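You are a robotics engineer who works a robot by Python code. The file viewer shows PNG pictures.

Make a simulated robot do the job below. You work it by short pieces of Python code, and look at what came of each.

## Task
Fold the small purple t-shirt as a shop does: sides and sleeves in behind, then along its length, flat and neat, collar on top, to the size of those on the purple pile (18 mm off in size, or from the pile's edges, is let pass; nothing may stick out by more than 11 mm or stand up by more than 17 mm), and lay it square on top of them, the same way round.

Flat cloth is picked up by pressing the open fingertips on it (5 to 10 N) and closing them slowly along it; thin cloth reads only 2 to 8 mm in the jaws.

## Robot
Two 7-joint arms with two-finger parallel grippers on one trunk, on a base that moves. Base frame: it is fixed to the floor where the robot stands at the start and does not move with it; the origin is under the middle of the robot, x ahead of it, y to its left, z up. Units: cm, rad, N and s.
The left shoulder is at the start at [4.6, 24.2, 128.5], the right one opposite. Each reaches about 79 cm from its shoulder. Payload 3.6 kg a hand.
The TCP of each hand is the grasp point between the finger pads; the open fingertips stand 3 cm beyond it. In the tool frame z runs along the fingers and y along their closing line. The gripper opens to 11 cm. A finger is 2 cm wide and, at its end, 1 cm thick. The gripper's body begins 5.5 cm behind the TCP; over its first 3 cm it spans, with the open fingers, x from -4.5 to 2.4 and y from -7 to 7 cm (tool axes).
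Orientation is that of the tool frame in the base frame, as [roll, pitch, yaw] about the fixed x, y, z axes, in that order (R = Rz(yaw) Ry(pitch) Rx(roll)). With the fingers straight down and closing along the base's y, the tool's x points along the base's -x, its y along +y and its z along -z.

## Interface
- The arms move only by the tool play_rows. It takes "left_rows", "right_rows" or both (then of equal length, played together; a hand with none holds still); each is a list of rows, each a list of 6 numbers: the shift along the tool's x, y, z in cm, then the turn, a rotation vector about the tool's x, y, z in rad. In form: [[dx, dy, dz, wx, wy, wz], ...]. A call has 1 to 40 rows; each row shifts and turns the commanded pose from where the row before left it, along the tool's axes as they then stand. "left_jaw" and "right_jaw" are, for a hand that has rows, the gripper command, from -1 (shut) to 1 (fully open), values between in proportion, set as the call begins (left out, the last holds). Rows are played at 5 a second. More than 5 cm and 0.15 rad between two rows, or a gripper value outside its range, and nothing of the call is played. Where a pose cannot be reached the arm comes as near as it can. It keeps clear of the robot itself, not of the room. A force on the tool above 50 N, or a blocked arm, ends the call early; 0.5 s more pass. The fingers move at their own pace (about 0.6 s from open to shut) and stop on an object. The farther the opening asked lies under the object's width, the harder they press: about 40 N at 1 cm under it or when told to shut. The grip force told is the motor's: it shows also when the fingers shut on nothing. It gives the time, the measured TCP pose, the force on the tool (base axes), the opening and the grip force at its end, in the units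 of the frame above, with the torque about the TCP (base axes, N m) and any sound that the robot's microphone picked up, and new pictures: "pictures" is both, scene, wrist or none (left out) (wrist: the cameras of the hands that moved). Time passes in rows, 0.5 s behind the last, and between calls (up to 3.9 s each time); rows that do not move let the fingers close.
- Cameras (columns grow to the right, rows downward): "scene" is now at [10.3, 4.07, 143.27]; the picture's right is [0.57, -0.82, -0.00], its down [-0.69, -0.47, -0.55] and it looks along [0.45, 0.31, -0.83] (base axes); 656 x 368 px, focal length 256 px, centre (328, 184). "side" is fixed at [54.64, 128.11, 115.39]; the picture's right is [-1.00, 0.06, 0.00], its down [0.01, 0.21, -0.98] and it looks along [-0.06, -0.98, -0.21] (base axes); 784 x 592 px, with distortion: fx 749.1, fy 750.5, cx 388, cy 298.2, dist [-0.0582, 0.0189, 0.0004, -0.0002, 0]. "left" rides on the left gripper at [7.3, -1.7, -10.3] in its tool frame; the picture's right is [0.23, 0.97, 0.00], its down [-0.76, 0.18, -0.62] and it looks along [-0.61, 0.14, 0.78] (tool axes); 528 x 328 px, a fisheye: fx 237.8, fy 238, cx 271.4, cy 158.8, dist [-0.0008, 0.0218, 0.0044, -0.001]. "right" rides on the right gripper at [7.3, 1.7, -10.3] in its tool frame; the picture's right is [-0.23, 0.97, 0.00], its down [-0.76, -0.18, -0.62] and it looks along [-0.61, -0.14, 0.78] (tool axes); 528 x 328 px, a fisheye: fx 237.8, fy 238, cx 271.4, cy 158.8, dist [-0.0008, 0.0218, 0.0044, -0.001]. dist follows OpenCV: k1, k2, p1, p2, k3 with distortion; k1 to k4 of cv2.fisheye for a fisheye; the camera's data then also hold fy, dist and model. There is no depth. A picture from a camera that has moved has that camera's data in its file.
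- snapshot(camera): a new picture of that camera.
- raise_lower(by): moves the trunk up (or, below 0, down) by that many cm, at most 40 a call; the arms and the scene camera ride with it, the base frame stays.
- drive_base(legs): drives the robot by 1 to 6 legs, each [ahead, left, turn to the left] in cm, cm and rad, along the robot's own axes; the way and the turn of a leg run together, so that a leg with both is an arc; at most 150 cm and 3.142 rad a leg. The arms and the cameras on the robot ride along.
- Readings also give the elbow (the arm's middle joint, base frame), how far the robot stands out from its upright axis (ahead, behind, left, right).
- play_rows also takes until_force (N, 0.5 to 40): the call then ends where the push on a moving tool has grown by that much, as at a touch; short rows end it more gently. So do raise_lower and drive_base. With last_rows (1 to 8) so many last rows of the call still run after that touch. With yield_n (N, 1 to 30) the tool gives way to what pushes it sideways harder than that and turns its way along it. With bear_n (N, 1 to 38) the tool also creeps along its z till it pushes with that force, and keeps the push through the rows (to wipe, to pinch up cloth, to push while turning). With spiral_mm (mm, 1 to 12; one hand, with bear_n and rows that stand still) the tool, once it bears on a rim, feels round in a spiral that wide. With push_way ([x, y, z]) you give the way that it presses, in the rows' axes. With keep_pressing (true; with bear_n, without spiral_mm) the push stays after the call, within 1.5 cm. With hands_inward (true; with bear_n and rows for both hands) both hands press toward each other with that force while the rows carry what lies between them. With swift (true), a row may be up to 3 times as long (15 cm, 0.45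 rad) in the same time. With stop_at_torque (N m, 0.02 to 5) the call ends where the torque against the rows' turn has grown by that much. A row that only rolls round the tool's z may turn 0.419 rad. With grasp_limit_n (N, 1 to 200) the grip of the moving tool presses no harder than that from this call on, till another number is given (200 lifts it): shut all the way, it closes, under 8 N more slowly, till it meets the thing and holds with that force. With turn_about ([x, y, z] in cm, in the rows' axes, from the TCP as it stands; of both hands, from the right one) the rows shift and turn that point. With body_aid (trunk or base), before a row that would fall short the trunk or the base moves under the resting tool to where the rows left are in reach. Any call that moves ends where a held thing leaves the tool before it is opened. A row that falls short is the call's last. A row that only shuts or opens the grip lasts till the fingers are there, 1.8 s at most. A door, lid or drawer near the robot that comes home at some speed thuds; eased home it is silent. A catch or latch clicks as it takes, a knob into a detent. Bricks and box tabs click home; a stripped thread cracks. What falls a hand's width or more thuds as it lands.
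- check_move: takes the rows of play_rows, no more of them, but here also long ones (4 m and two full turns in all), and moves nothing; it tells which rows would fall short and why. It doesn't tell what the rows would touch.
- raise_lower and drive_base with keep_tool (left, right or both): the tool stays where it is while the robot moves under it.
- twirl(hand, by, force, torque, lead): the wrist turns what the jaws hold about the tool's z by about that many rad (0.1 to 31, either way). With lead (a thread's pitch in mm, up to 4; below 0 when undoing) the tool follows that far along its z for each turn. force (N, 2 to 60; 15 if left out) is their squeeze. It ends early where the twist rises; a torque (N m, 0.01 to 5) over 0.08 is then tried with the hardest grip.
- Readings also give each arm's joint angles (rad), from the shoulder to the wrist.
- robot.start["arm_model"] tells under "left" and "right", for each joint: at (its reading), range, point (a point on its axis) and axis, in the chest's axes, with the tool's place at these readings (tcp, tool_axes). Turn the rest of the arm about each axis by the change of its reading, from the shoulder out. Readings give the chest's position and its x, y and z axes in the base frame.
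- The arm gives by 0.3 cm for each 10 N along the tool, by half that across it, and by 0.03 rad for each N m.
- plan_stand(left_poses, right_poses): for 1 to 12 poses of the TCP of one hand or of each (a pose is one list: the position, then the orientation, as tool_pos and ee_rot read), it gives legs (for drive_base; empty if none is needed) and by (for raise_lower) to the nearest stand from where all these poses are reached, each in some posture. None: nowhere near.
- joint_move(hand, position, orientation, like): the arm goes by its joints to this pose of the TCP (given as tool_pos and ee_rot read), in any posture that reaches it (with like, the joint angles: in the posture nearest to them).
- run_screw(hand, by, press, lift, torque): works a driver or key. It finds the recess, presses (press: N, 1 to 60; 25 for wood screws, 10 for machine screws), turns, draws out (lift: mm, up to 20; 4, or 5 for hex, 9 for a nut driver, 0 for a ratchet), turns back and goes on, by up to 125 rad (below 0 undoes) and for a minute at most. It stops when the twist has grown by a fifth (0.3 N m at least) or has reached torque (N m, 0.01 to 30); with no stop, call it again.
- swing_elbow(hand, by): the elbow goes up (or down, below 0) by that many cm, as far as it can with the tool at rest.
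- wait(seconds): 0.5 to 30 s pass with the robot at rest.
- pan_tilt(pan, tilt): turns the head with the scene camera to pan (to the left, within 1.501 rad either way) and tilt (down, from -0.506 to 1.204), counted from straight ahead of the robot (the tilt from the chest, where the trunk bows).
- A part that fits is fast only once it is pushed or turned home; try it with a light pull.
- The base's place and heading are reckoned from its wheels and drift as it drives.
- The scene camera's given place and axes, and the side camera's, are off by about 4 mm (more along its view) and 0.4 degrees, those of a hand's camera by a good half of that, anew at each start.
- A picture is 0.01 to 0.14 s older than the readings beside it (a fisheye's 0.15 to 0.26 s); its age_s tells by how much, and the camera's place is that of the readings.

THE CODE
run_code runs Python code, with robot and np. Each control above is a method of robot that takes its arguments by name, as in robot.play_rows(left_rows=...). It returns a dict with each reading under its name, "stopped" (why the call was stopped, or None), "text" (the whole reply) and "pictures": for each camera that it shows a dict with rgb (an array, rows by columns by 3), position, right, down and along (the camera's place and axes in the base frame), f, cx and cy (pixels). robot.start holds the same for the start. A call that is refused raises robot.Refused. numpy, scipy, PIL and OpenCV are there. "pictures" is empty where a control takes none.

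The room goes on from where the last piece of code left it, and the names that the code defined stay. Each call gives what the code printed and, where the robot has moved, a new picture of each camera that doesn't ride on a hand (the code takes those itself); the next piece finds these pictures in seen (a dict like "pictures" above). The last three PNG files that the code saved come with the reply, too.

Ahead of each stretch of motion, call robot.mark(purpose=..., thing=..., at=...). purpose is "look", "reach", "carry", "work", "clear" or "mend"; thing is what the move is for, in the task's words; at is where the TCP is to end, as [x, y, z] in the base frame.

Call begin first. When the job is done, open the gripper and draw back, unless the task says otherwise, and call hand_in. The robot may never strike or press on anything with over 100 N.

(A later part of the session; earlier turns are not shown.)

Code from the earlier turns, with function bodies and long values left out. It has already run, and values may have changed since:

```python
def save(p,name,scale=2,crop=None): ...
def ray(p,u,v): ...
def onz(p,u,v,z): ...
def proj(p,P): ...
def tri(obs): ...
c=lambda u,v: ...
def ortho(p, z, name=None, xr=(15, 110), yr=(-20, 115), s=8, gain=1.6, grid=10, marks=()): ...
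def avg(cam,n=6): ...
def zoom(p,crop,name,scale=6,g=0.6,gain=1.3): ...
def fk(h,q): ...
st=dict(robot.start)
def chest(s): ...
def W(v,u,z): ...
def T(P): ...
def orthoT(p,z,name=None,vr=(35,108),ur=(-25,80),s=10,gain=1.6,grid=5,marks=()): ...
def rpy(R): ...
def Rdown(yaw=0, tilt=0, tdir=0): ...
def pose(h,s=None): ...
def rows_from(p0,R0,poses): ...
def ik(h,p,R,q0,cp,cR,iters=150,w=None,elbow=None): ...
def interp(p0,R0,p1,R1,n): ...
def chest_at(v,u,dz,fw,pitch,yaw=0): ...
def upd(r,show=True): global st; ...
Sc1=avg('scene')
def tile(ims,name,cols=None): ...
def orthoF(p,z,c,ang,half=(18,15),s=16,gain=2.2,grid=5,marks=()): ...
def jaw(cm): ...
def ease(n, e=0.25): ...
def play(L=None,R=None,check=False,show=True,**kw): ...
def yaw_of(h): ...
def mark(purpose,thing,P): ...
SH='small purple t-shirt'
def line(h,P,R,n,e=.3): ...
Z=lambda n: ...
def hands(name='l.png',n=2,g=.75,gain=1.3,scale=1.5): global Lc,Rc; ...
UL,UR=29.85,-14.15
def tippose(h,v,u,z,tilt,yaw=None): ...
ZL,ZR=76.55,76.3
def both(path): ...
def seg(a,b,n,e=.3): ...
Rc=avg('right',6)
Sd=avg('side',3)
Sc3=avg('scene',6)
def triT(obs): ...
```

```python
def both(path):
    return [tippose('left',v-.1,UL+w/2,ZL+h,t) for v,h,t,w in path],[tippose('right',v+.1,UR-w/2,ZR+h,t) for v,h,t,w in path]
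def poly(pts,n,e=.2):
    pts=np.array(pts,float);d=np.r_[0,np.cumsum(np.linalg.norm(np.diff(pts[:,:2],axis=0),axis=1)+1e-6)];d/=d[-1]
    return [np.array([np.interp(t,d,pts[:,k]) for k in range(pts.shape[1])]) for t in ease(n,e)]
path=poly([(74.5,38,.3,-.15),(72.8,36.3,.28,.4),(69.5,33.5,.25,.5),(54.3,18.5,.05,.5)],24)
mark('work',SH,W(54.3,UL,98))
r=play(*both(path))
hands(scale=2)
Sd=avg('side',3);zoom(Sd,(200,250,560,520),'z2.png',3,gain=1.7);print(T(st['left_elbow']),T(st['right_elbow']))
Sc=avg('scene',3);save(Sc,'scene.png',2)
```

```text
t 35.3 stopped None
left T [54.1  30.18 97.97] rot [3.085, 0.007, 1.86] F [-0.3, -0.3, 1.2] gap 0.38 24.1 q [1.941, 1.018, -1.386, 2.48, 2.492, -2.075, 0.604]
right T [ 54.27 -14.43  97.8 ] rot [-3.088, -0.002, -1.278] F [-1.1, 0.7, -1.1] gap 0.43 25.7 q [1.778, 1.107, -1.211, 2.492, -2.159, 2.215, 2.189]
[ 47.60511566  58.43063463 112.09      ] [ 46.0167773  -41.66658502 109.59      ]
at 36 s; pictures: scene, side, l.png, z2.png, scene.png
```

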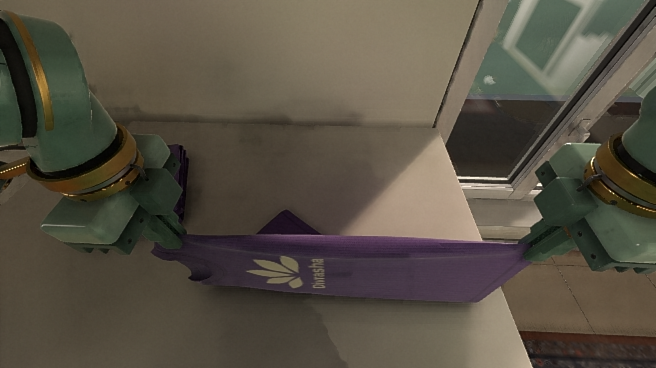

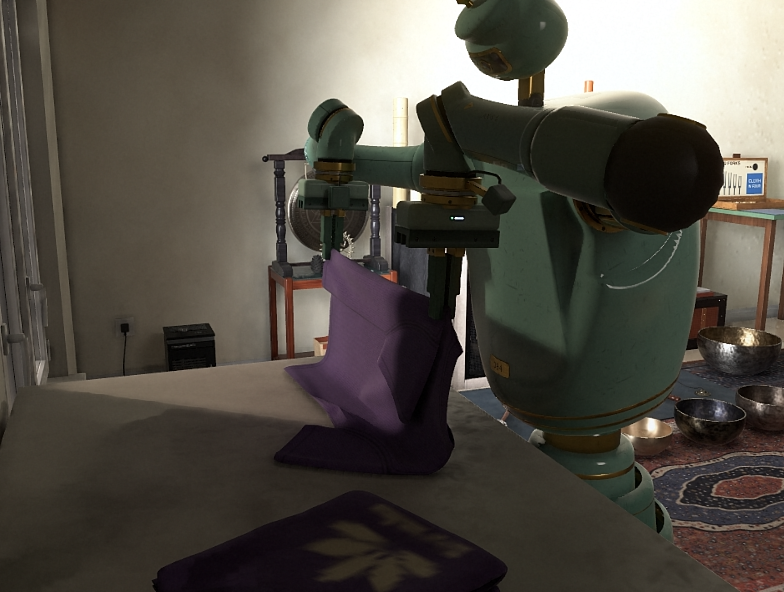

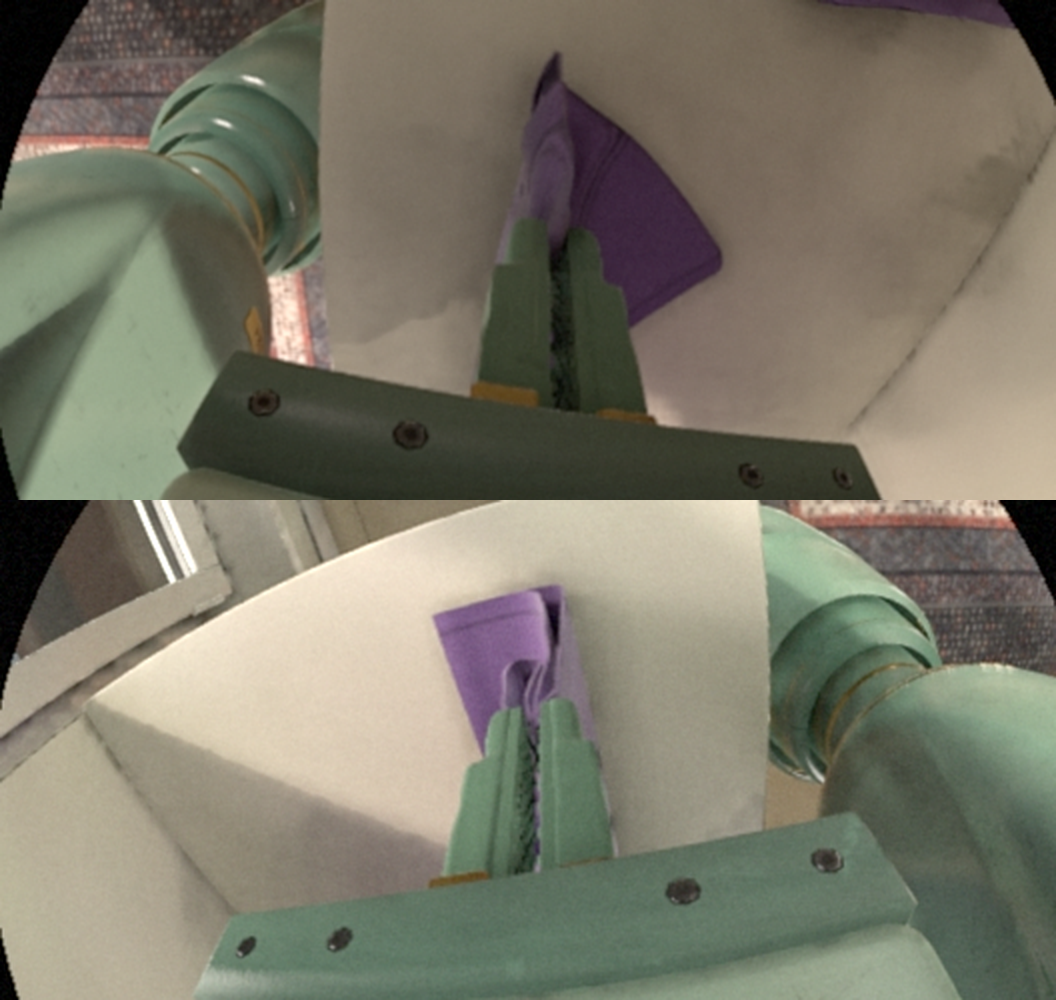

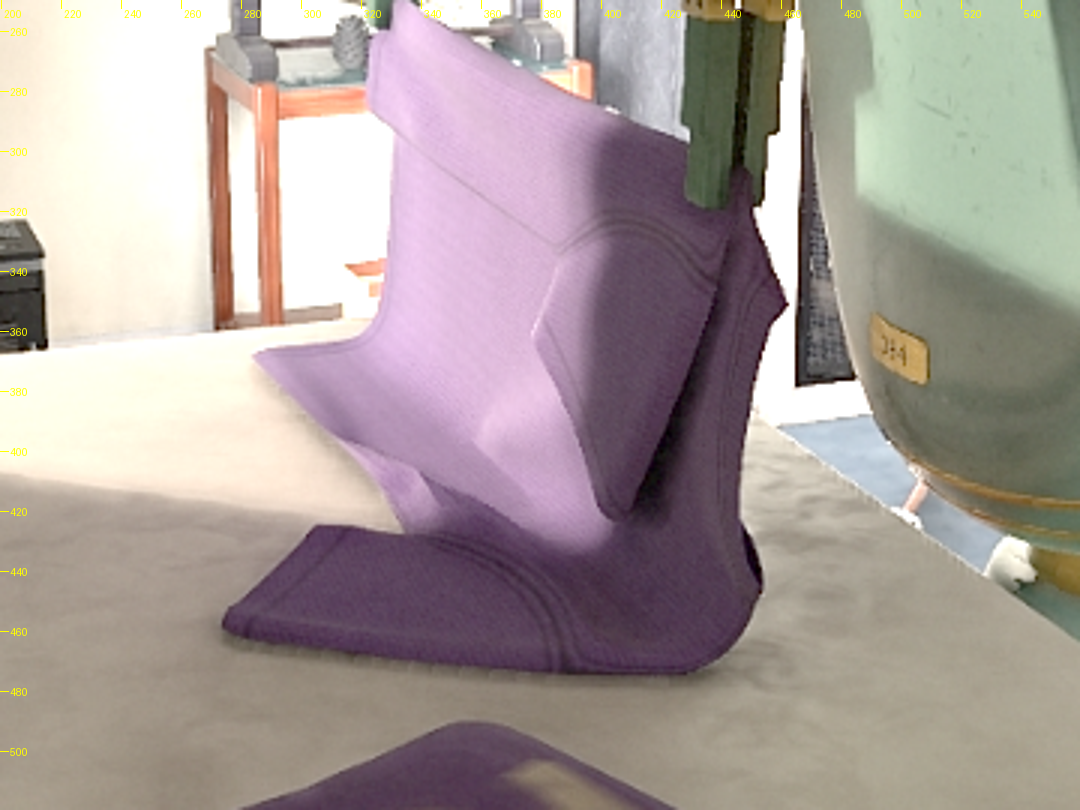

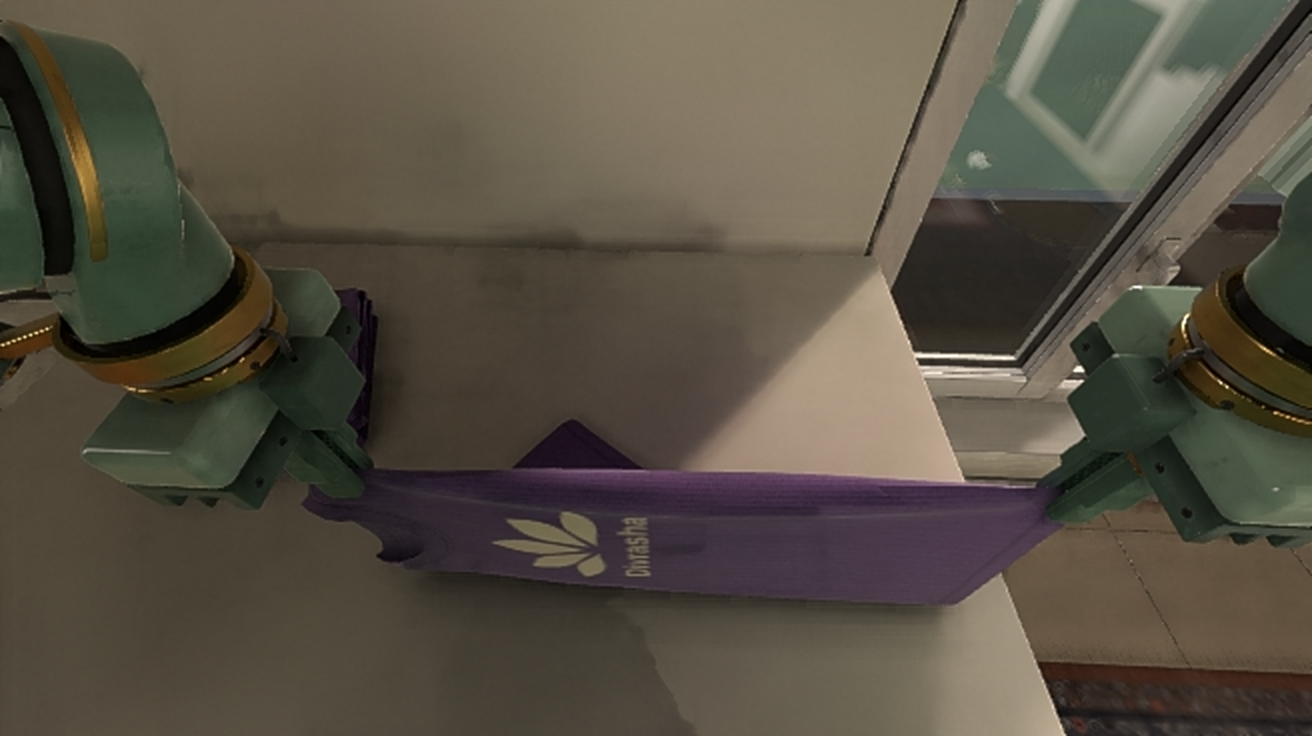

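```python
Sd=avg('side',8);Lc=avg('left',5);Rc=avg('right',5)
zoom(Sd,(270,350,420,470),'z2.png',7,g=.8,gain=2.2)
tile([orthoT(p,76.5,vr=(45,80),ur=(-22,40),s=12,gain=2) for p in (Sd,Lc,Rc)],'o1.png',1)
zoom(Rc,(205,30,315,130),'z1.png',9,g=.8,gain=1.3)
print('tip',triT([(Sd,273,458),(Lc,361,130),(Sc,286,209)]))
print('hem corner',triT([(Sd,284,367),(Rc,216.5,57.5)]))
```

```text
tip (array([72.73, 21.31, 76.64]), [0.06, 0.08, 0.08])
hem corner (array([ 62.96, -15.83,  76.39]), [0.03, 0.03])
at 36 s; pictures: z2.png, o1.png, z1.png
```

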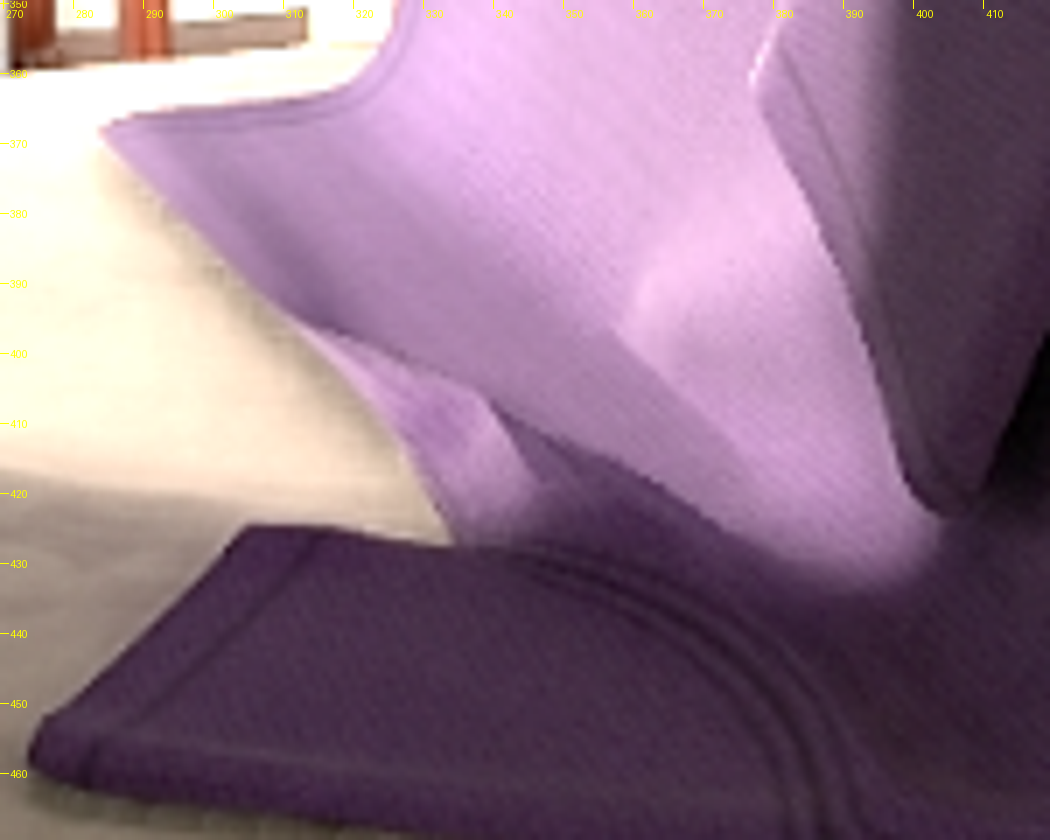

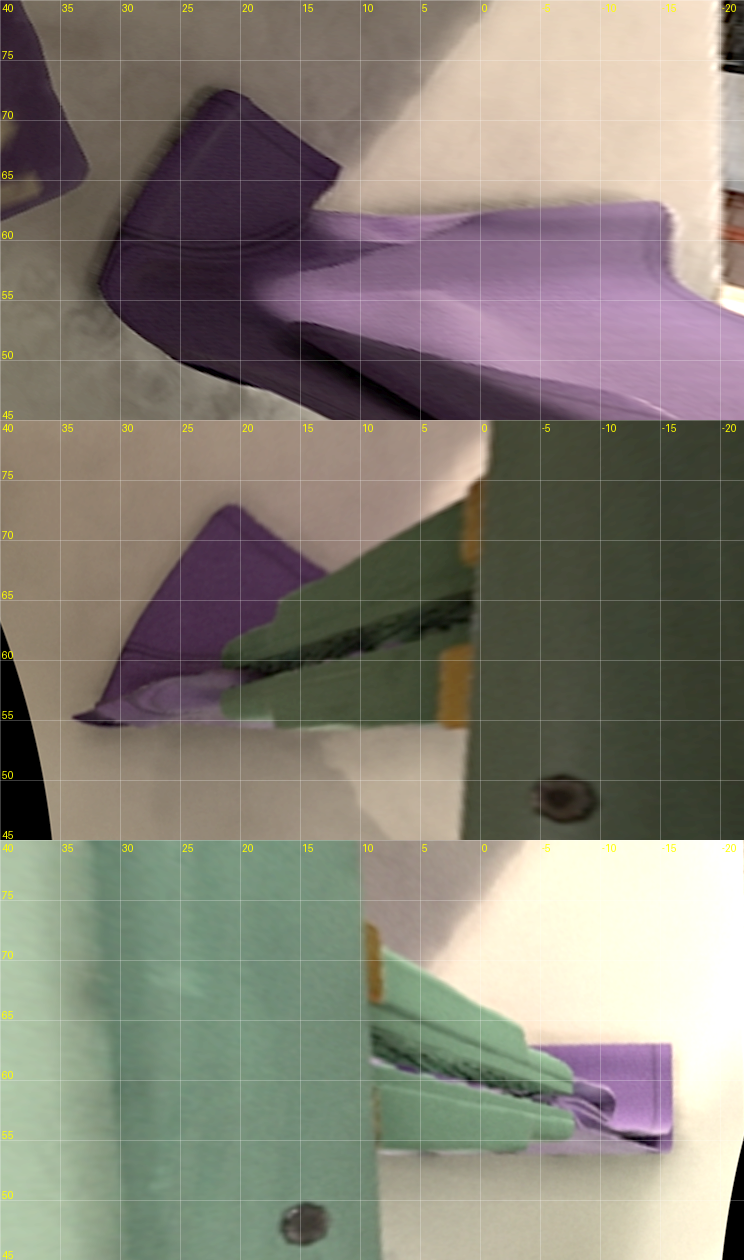

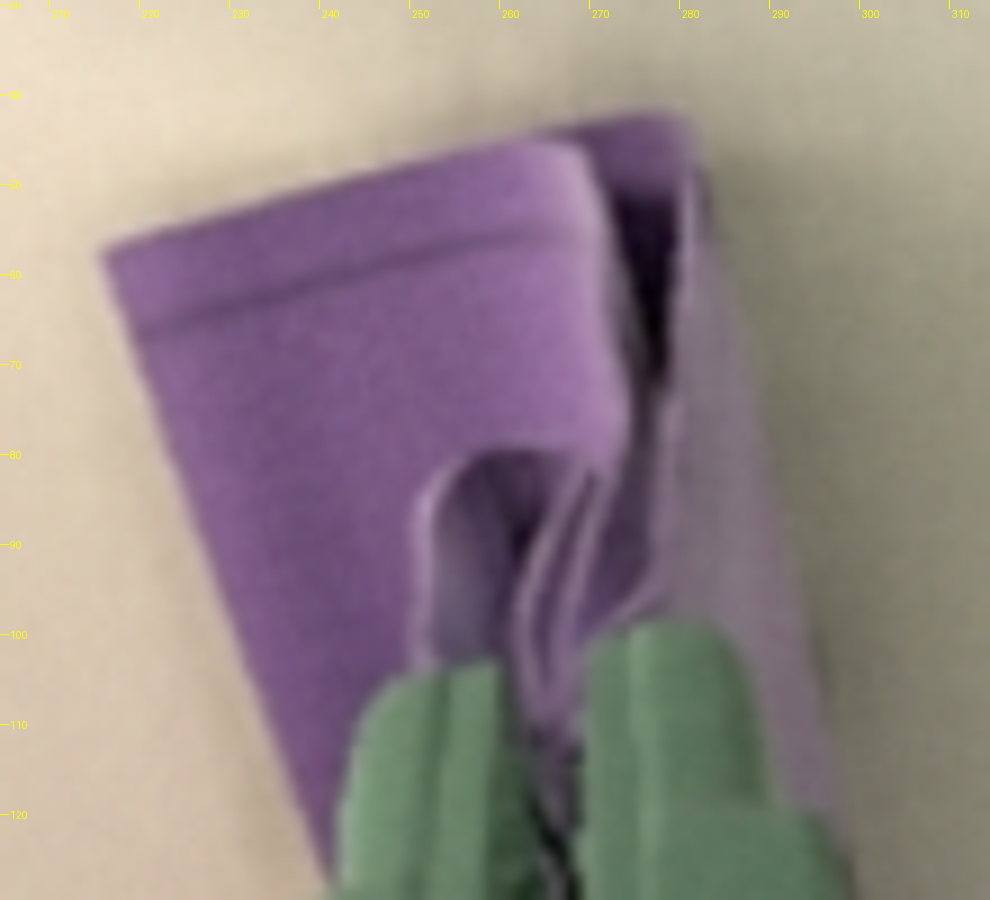

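```python
def onu(p,px,py,u):
    o,d=ray(p,px,py);o=T(o);d=T(d);return (o+d*(u-o[1])/d[1]).round(2)
print('hanging tip',onu(Sd,404,423,21.8),'low corner',onu(Sd,377,361,12.5),'armpit',onu(Sd,385,332,14),'hem flap',onu(Sd,322,285,-15.5))
print('left tips',onu(Sd,444,318,31.2),'right',onu(Sd,328,259,-13.4))
path=poly([(54.3,18.5,.05,.5),(55.6,16.2,-.1,.5),(59,12.6,-.3,.5),(66,5.9,-.45,.5),(71.8,1.0,-.55,.4)],22)
r=play(*both(path),check=True)
```

```text
hanging tip [55.47 21.8  79.06] low corner [55.86 12.5  84.83] armpit [55.22 14.   89.3 ] hem flap [ 55.92 -15.5   90.41]
left tips [54.36 31.2  95.12] right [ 55.37 -13.4   95.21]
check: every row is in reach
at 36 s; pictures: scene, side
```

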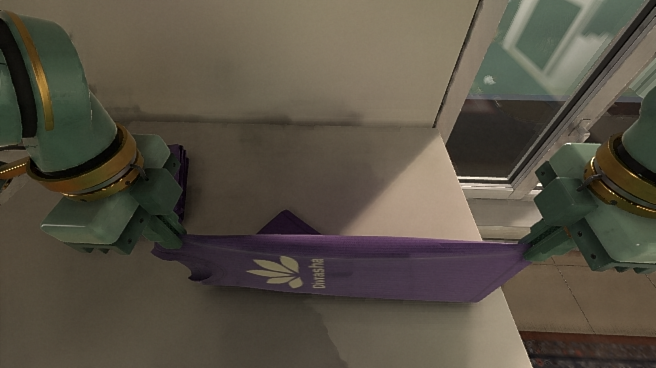

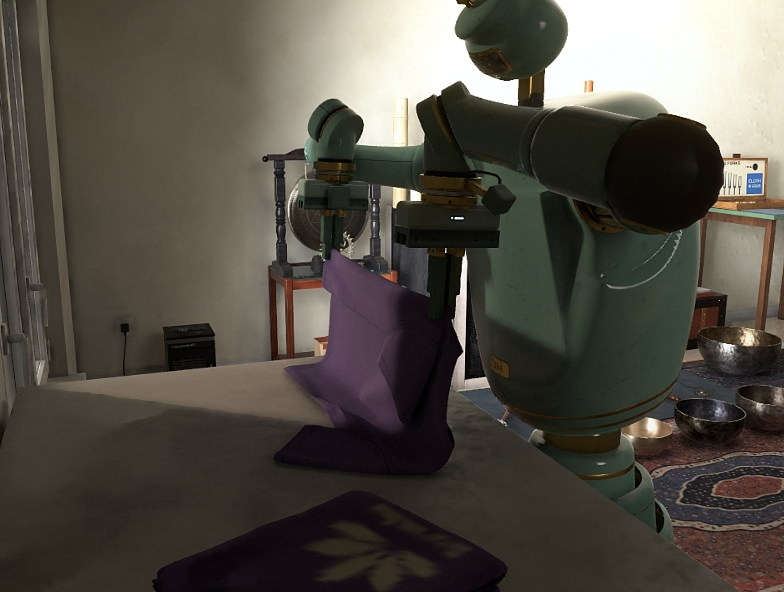

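```python
path=poly([(54.3,18.5,.05,.5),(55.6,16.3,-.08,.5),(59,12.8,-.25,.5),(65.5,6.6,-.43,.5)],15)
mark('work',SH,W(73.4,UL,80))
r=play(*both(path))
hands(scale=2)
Sd=avg('side',4);zoom(Sd,(240,320,500,500),'z2.png',4,gain=1.9)
Sc=avg('scene',3);zoom(Sc,(150,130,550,330),'z1.png',3,gain=1.5)
```

```text
t 39.0 stopped None
left T [66.62 30.1  85.88] rot [-2.707, -0.005, 1.862] F [0.3, -0.6, 0.4] gap 0.38 24.4 q [1.648, 0.684, -1.538, 1.6, 2.569, -2.215, 0.148]
right T [ 66.87 -14.33  85.6 ] rot [2.709, 0.002, -1.274] F [-0.7, 0.8, -0.2] gap 0.43 25.6 q [1.642, 0.757, -1.539, 1.611, -2.152, 2.211, 1.667]
at 39 s; pictures: scene, side, l.png, z2.png, z1.png
```

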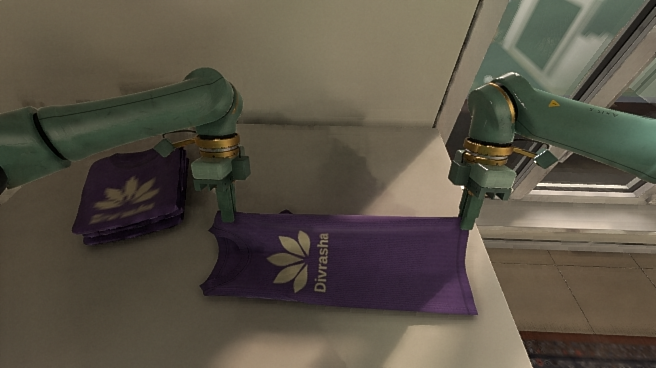

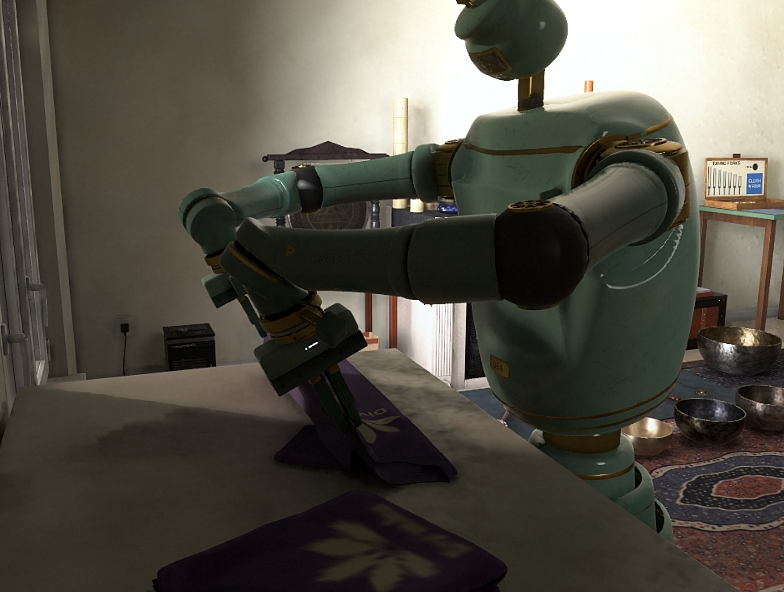

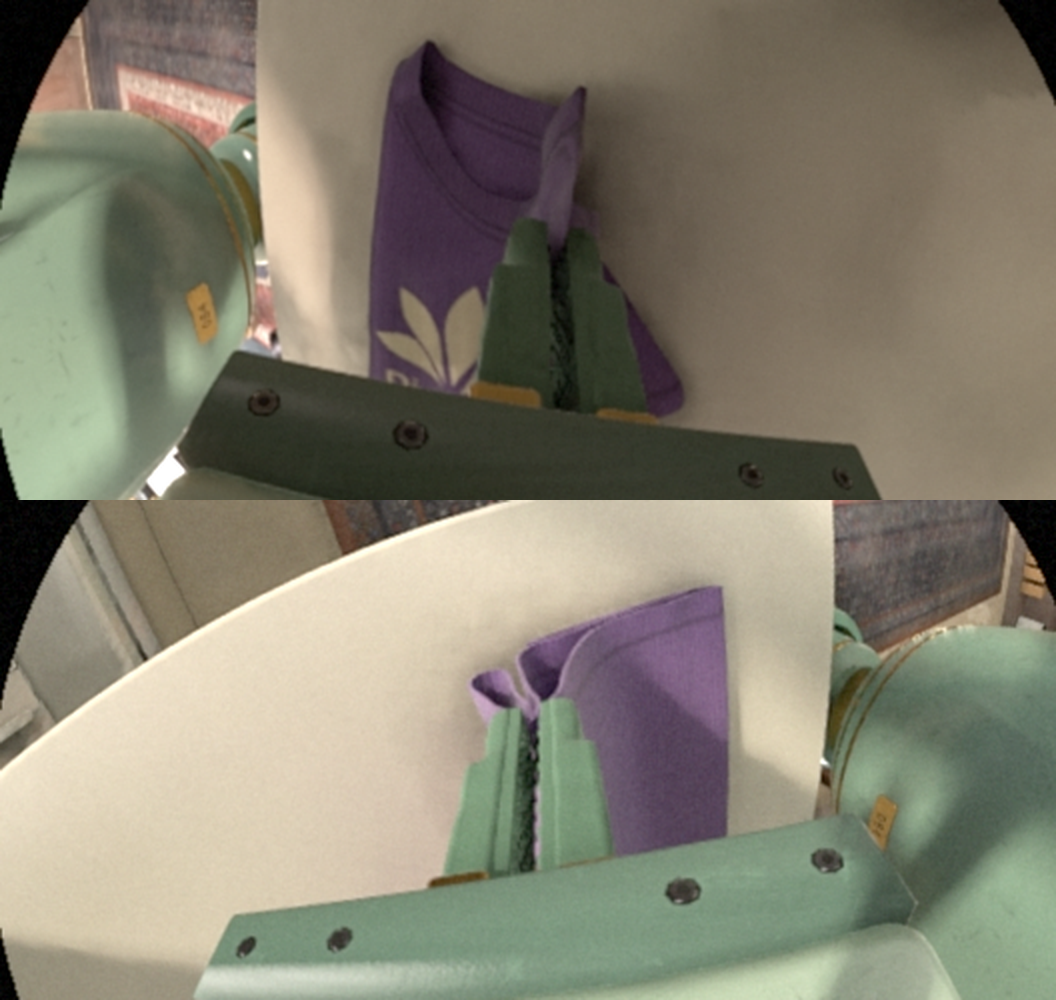

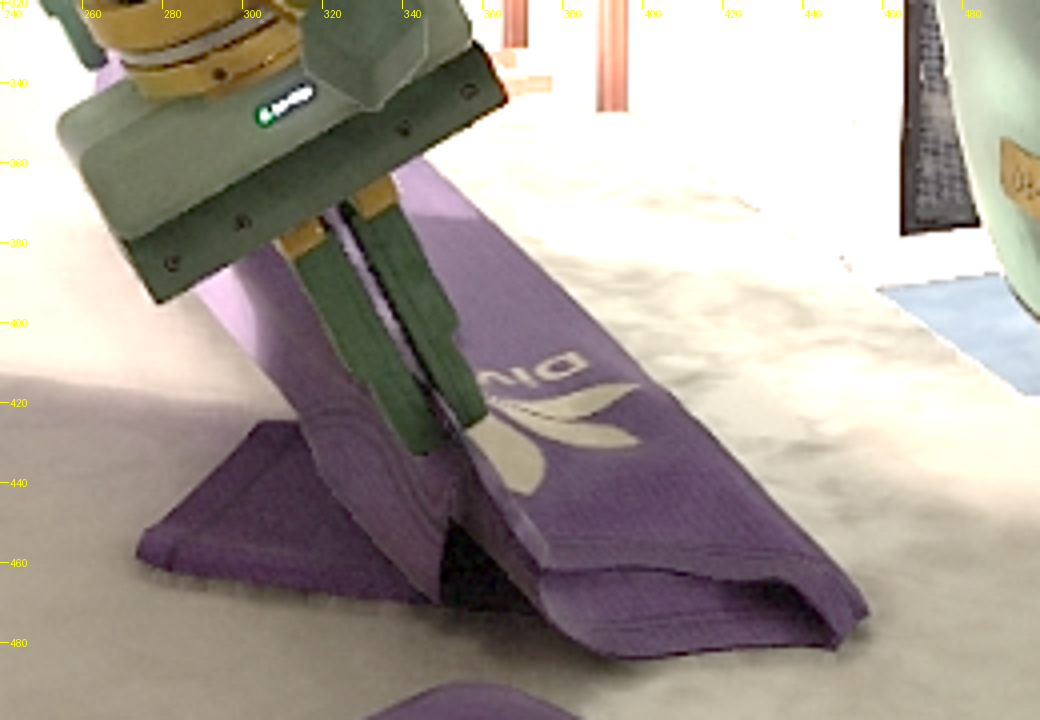

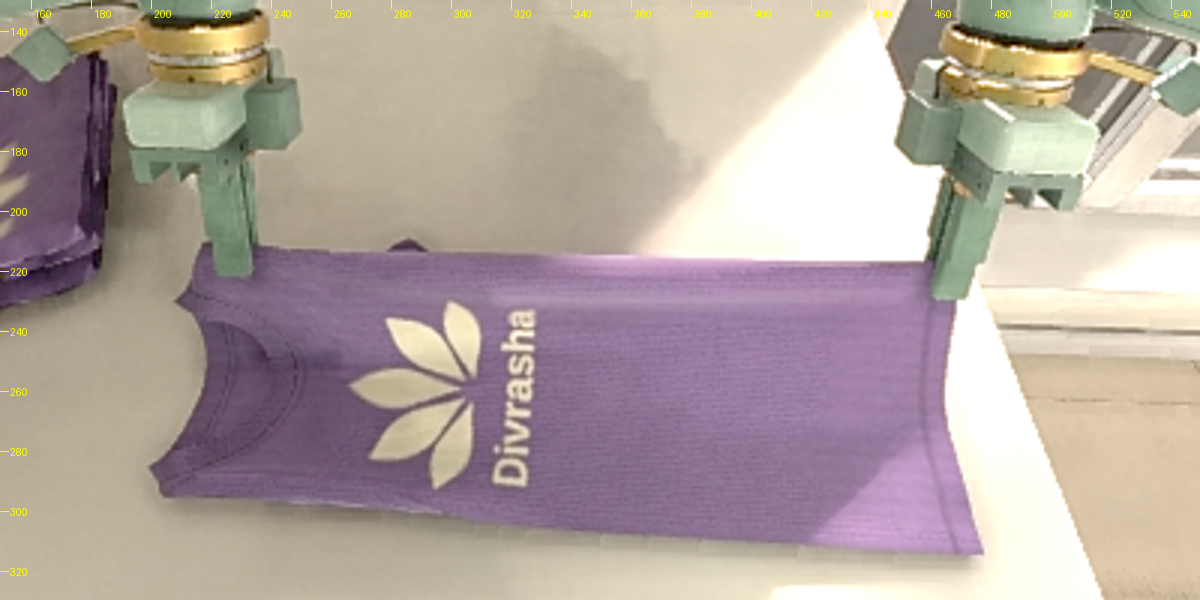

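```python
Lc=avg('left',4);Rc=avg('right',4)
tile([orthoT(p,77,vr=(47,78),ur=(-22,40),s=14,gain=2) for p in (Sc,Lc,Rc)],'o1.png',1)
print('neck',triT([(Sd,449,482),(Lc,215,20.5),(Sc,199.5,285)]))
print('fold at shoulder',triT([(Sd,456,473),(Lc,199,33),(Sc,204,295)]))
print('hem fold',triT([(Rc,360.5,43.5),(Sc,477.5,314)]))
zoom(Lc,(170,10,350,215),'z1.png',5,gain=1.8)
```

```text
neck (array([54.83, 34.42, 76.37]), [0.04, 0.19, 0.2])
fold at shoulder (array([53.13, 32.81, 76.49]), [0.07, 0.2, 0.25])
hem fold (array([ 52.39, -15.53,  77.02]), [0.13, 0.13])
at 39 s; pictures: o1.png, z1.png
```

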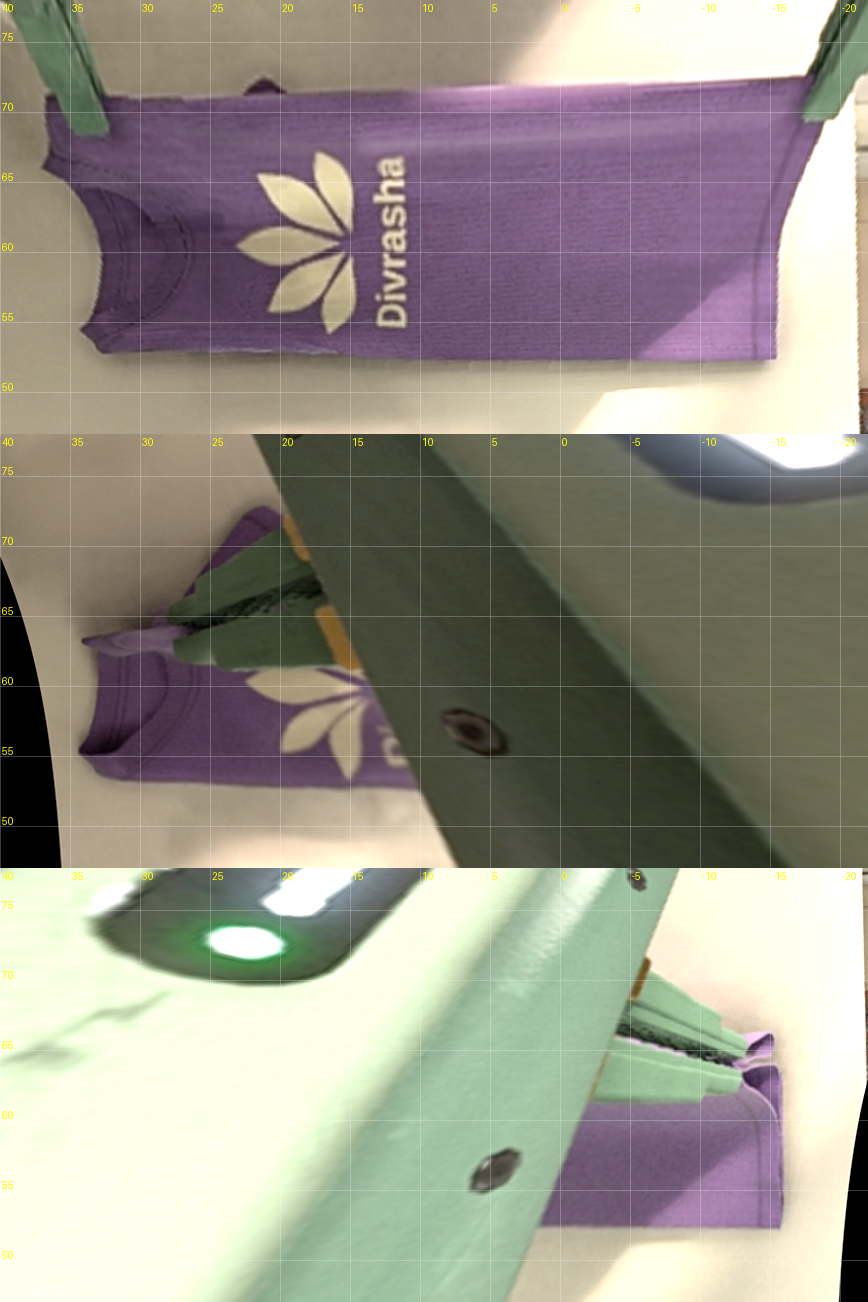

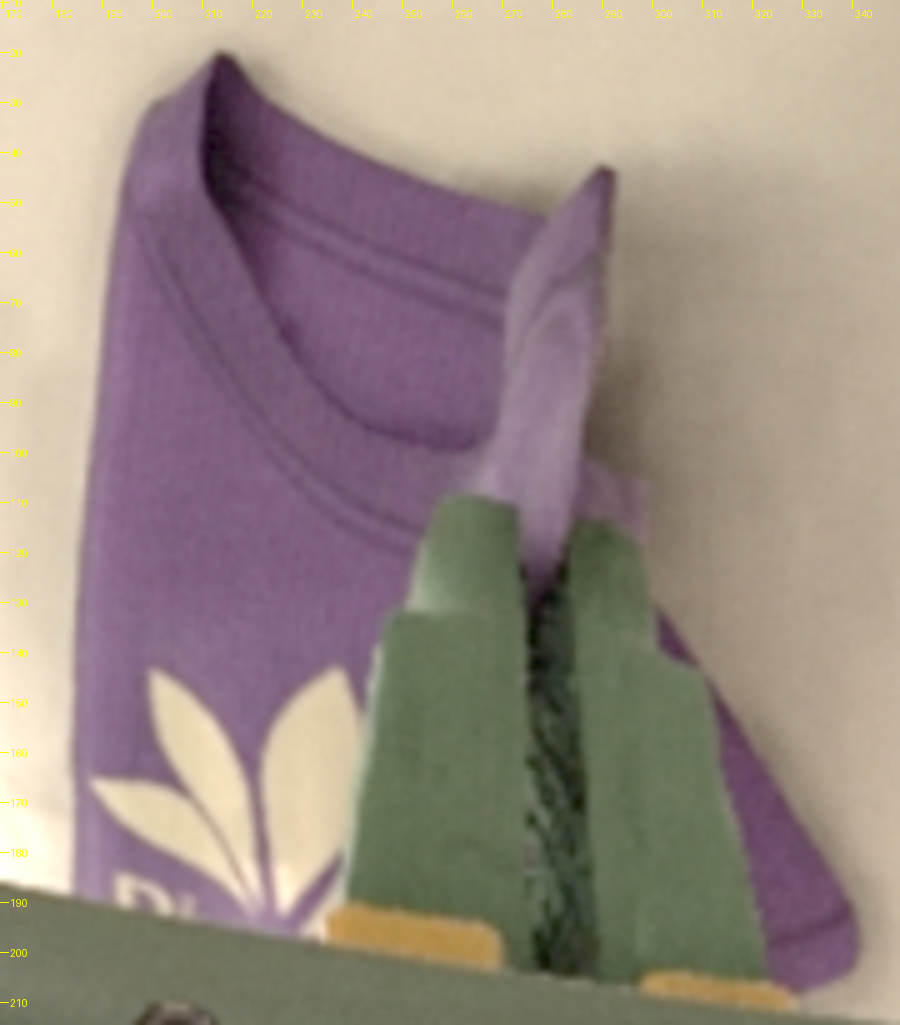

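```python
path=poly([(65.5,6.6,-.43,.5),(67,5.3,-.47,.5),(69.5,3.6,-.52,.5)],7)
r=play(*both(path))
hands(scale=2)
Sd=avg('side',4);zoom(Sd,(240,320,500,500),'z2.png',4,gain=1.9)
Sc=avg('scene',3)
tile([orthoT(p,77,vr=(47,78),ur=(-22,40),s=14,gain=2) for p in (Sc,Lc,Rc)],'o1.png',1)
```

```text
t 41.0 stopped None
left T [70.82 30.08 82.68] rot [-2.625, 0.004, 1.865] F [0.1, -0.7, -0.1] gap 0.38 23.8 q [1.599, 0.529, -1.548, 1.244, 2.601, -2.292, 0.0]
right T [ 71.06 -14.41  82.48] rot [2.625, -0.005, -1.283] F [-0.8, 0.9, -0.4] gap 0.43 25.5 q [1.641, 0.593, -1.628, 1.257, -2.136, 2.234, 1.466]
at 41 s; pictures: scene, side, l.png, z2.png, o1.png
```

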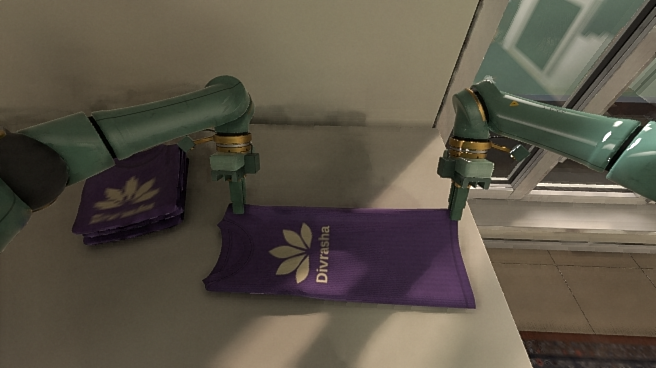

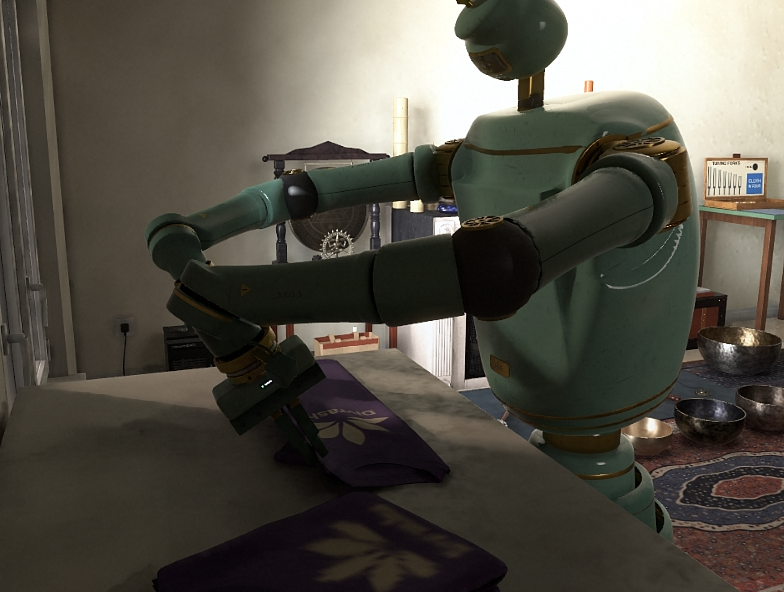

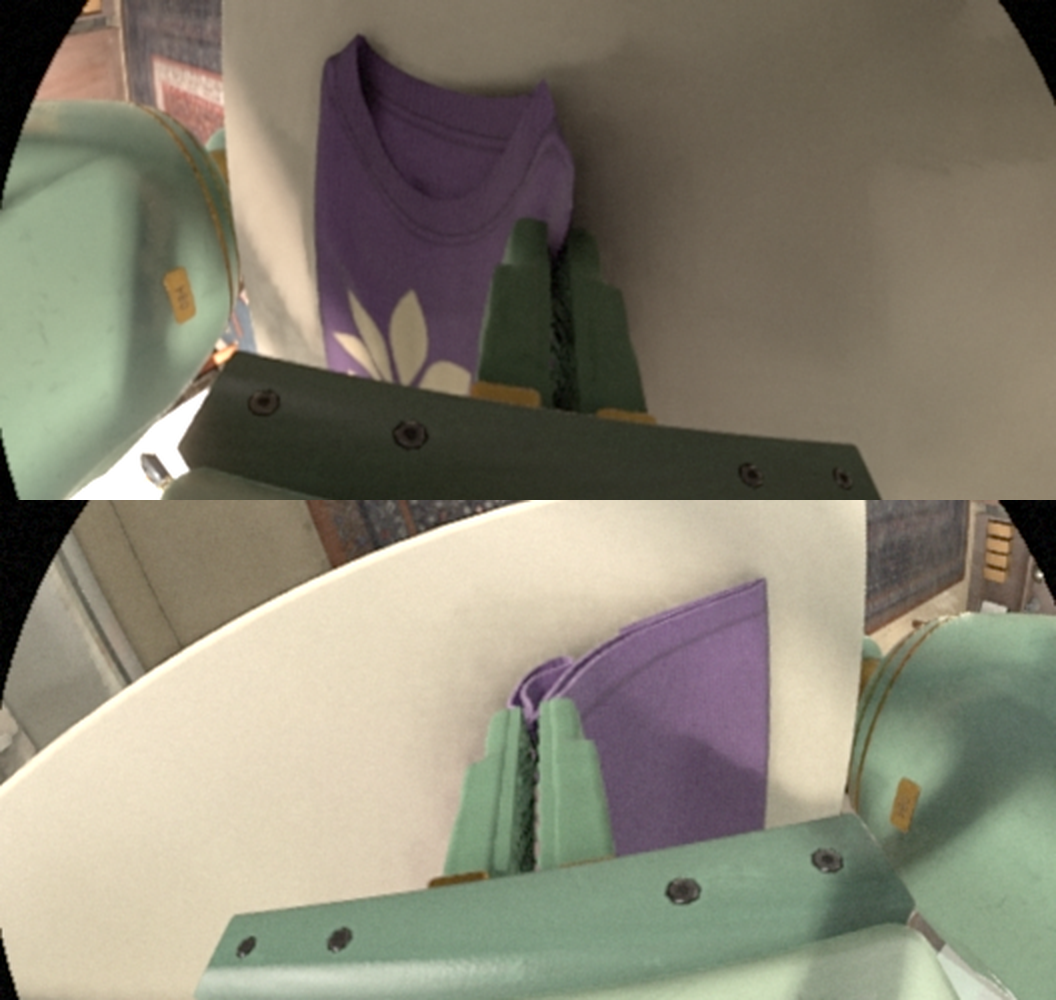

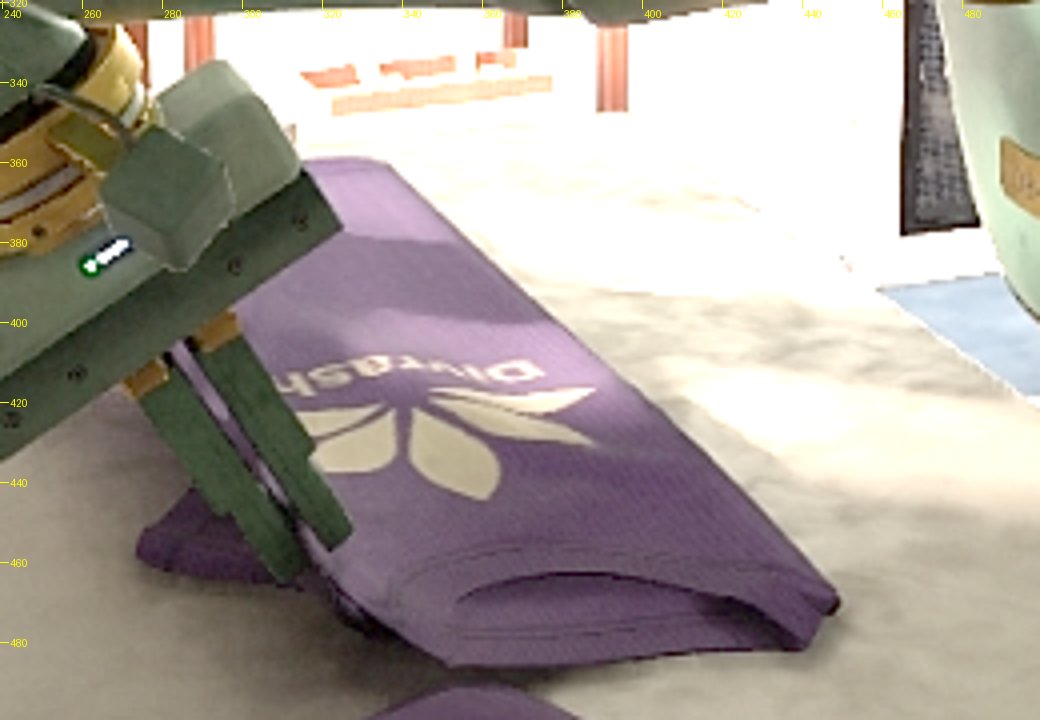

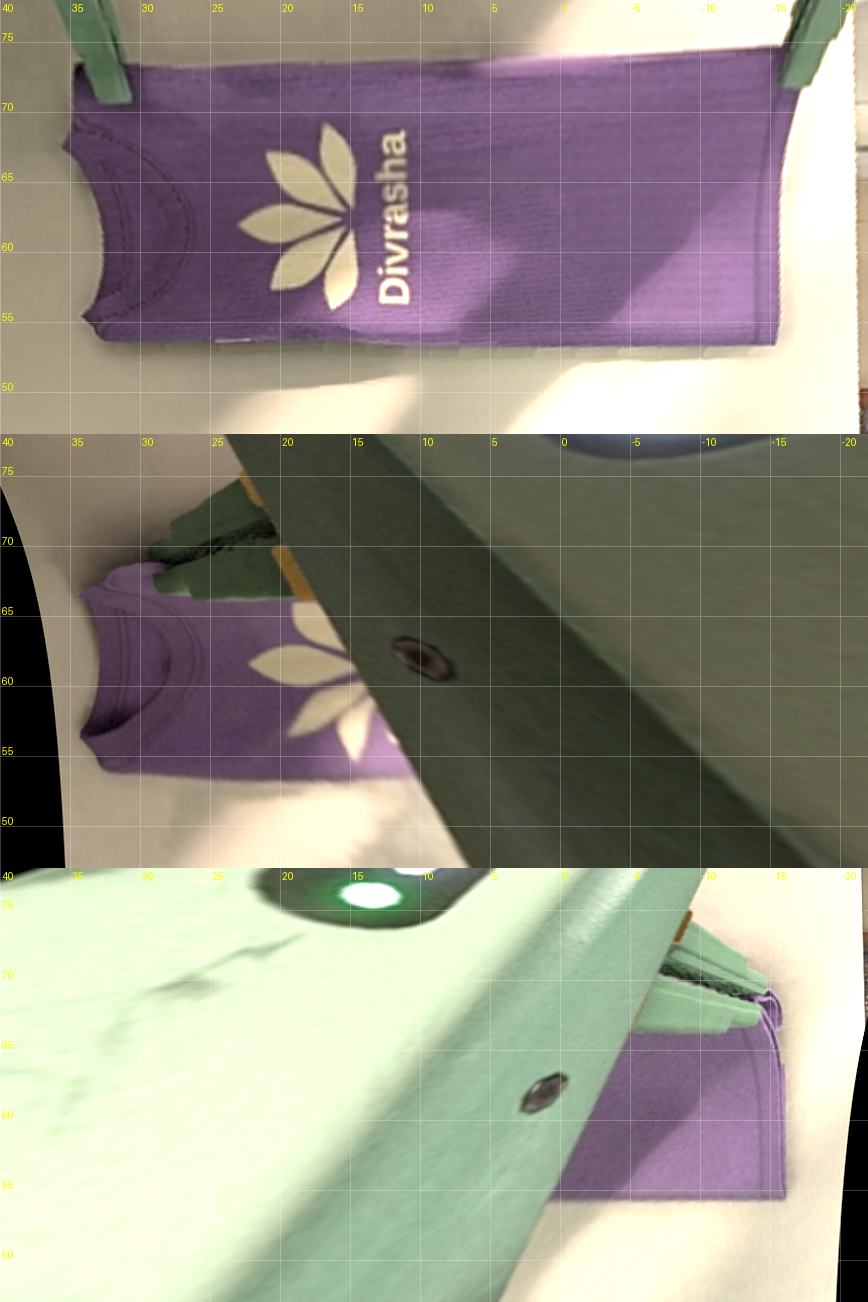

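```python
Sc=avg('scene',8);Sd=avg('side',8)
zoom(Sc,(190,195,370,310),'z1.png',7,gain=1.6);zoom(Sd,(290,385,460,495),'z2.png',7,gain=2.0)
Lc=avg('left',6);zoom(Lc,(140,10,320,210),'z3.png',5,gain=1.8)
```

```text
at 41 s; pictures: z1.png, z2.png, z3.png
```

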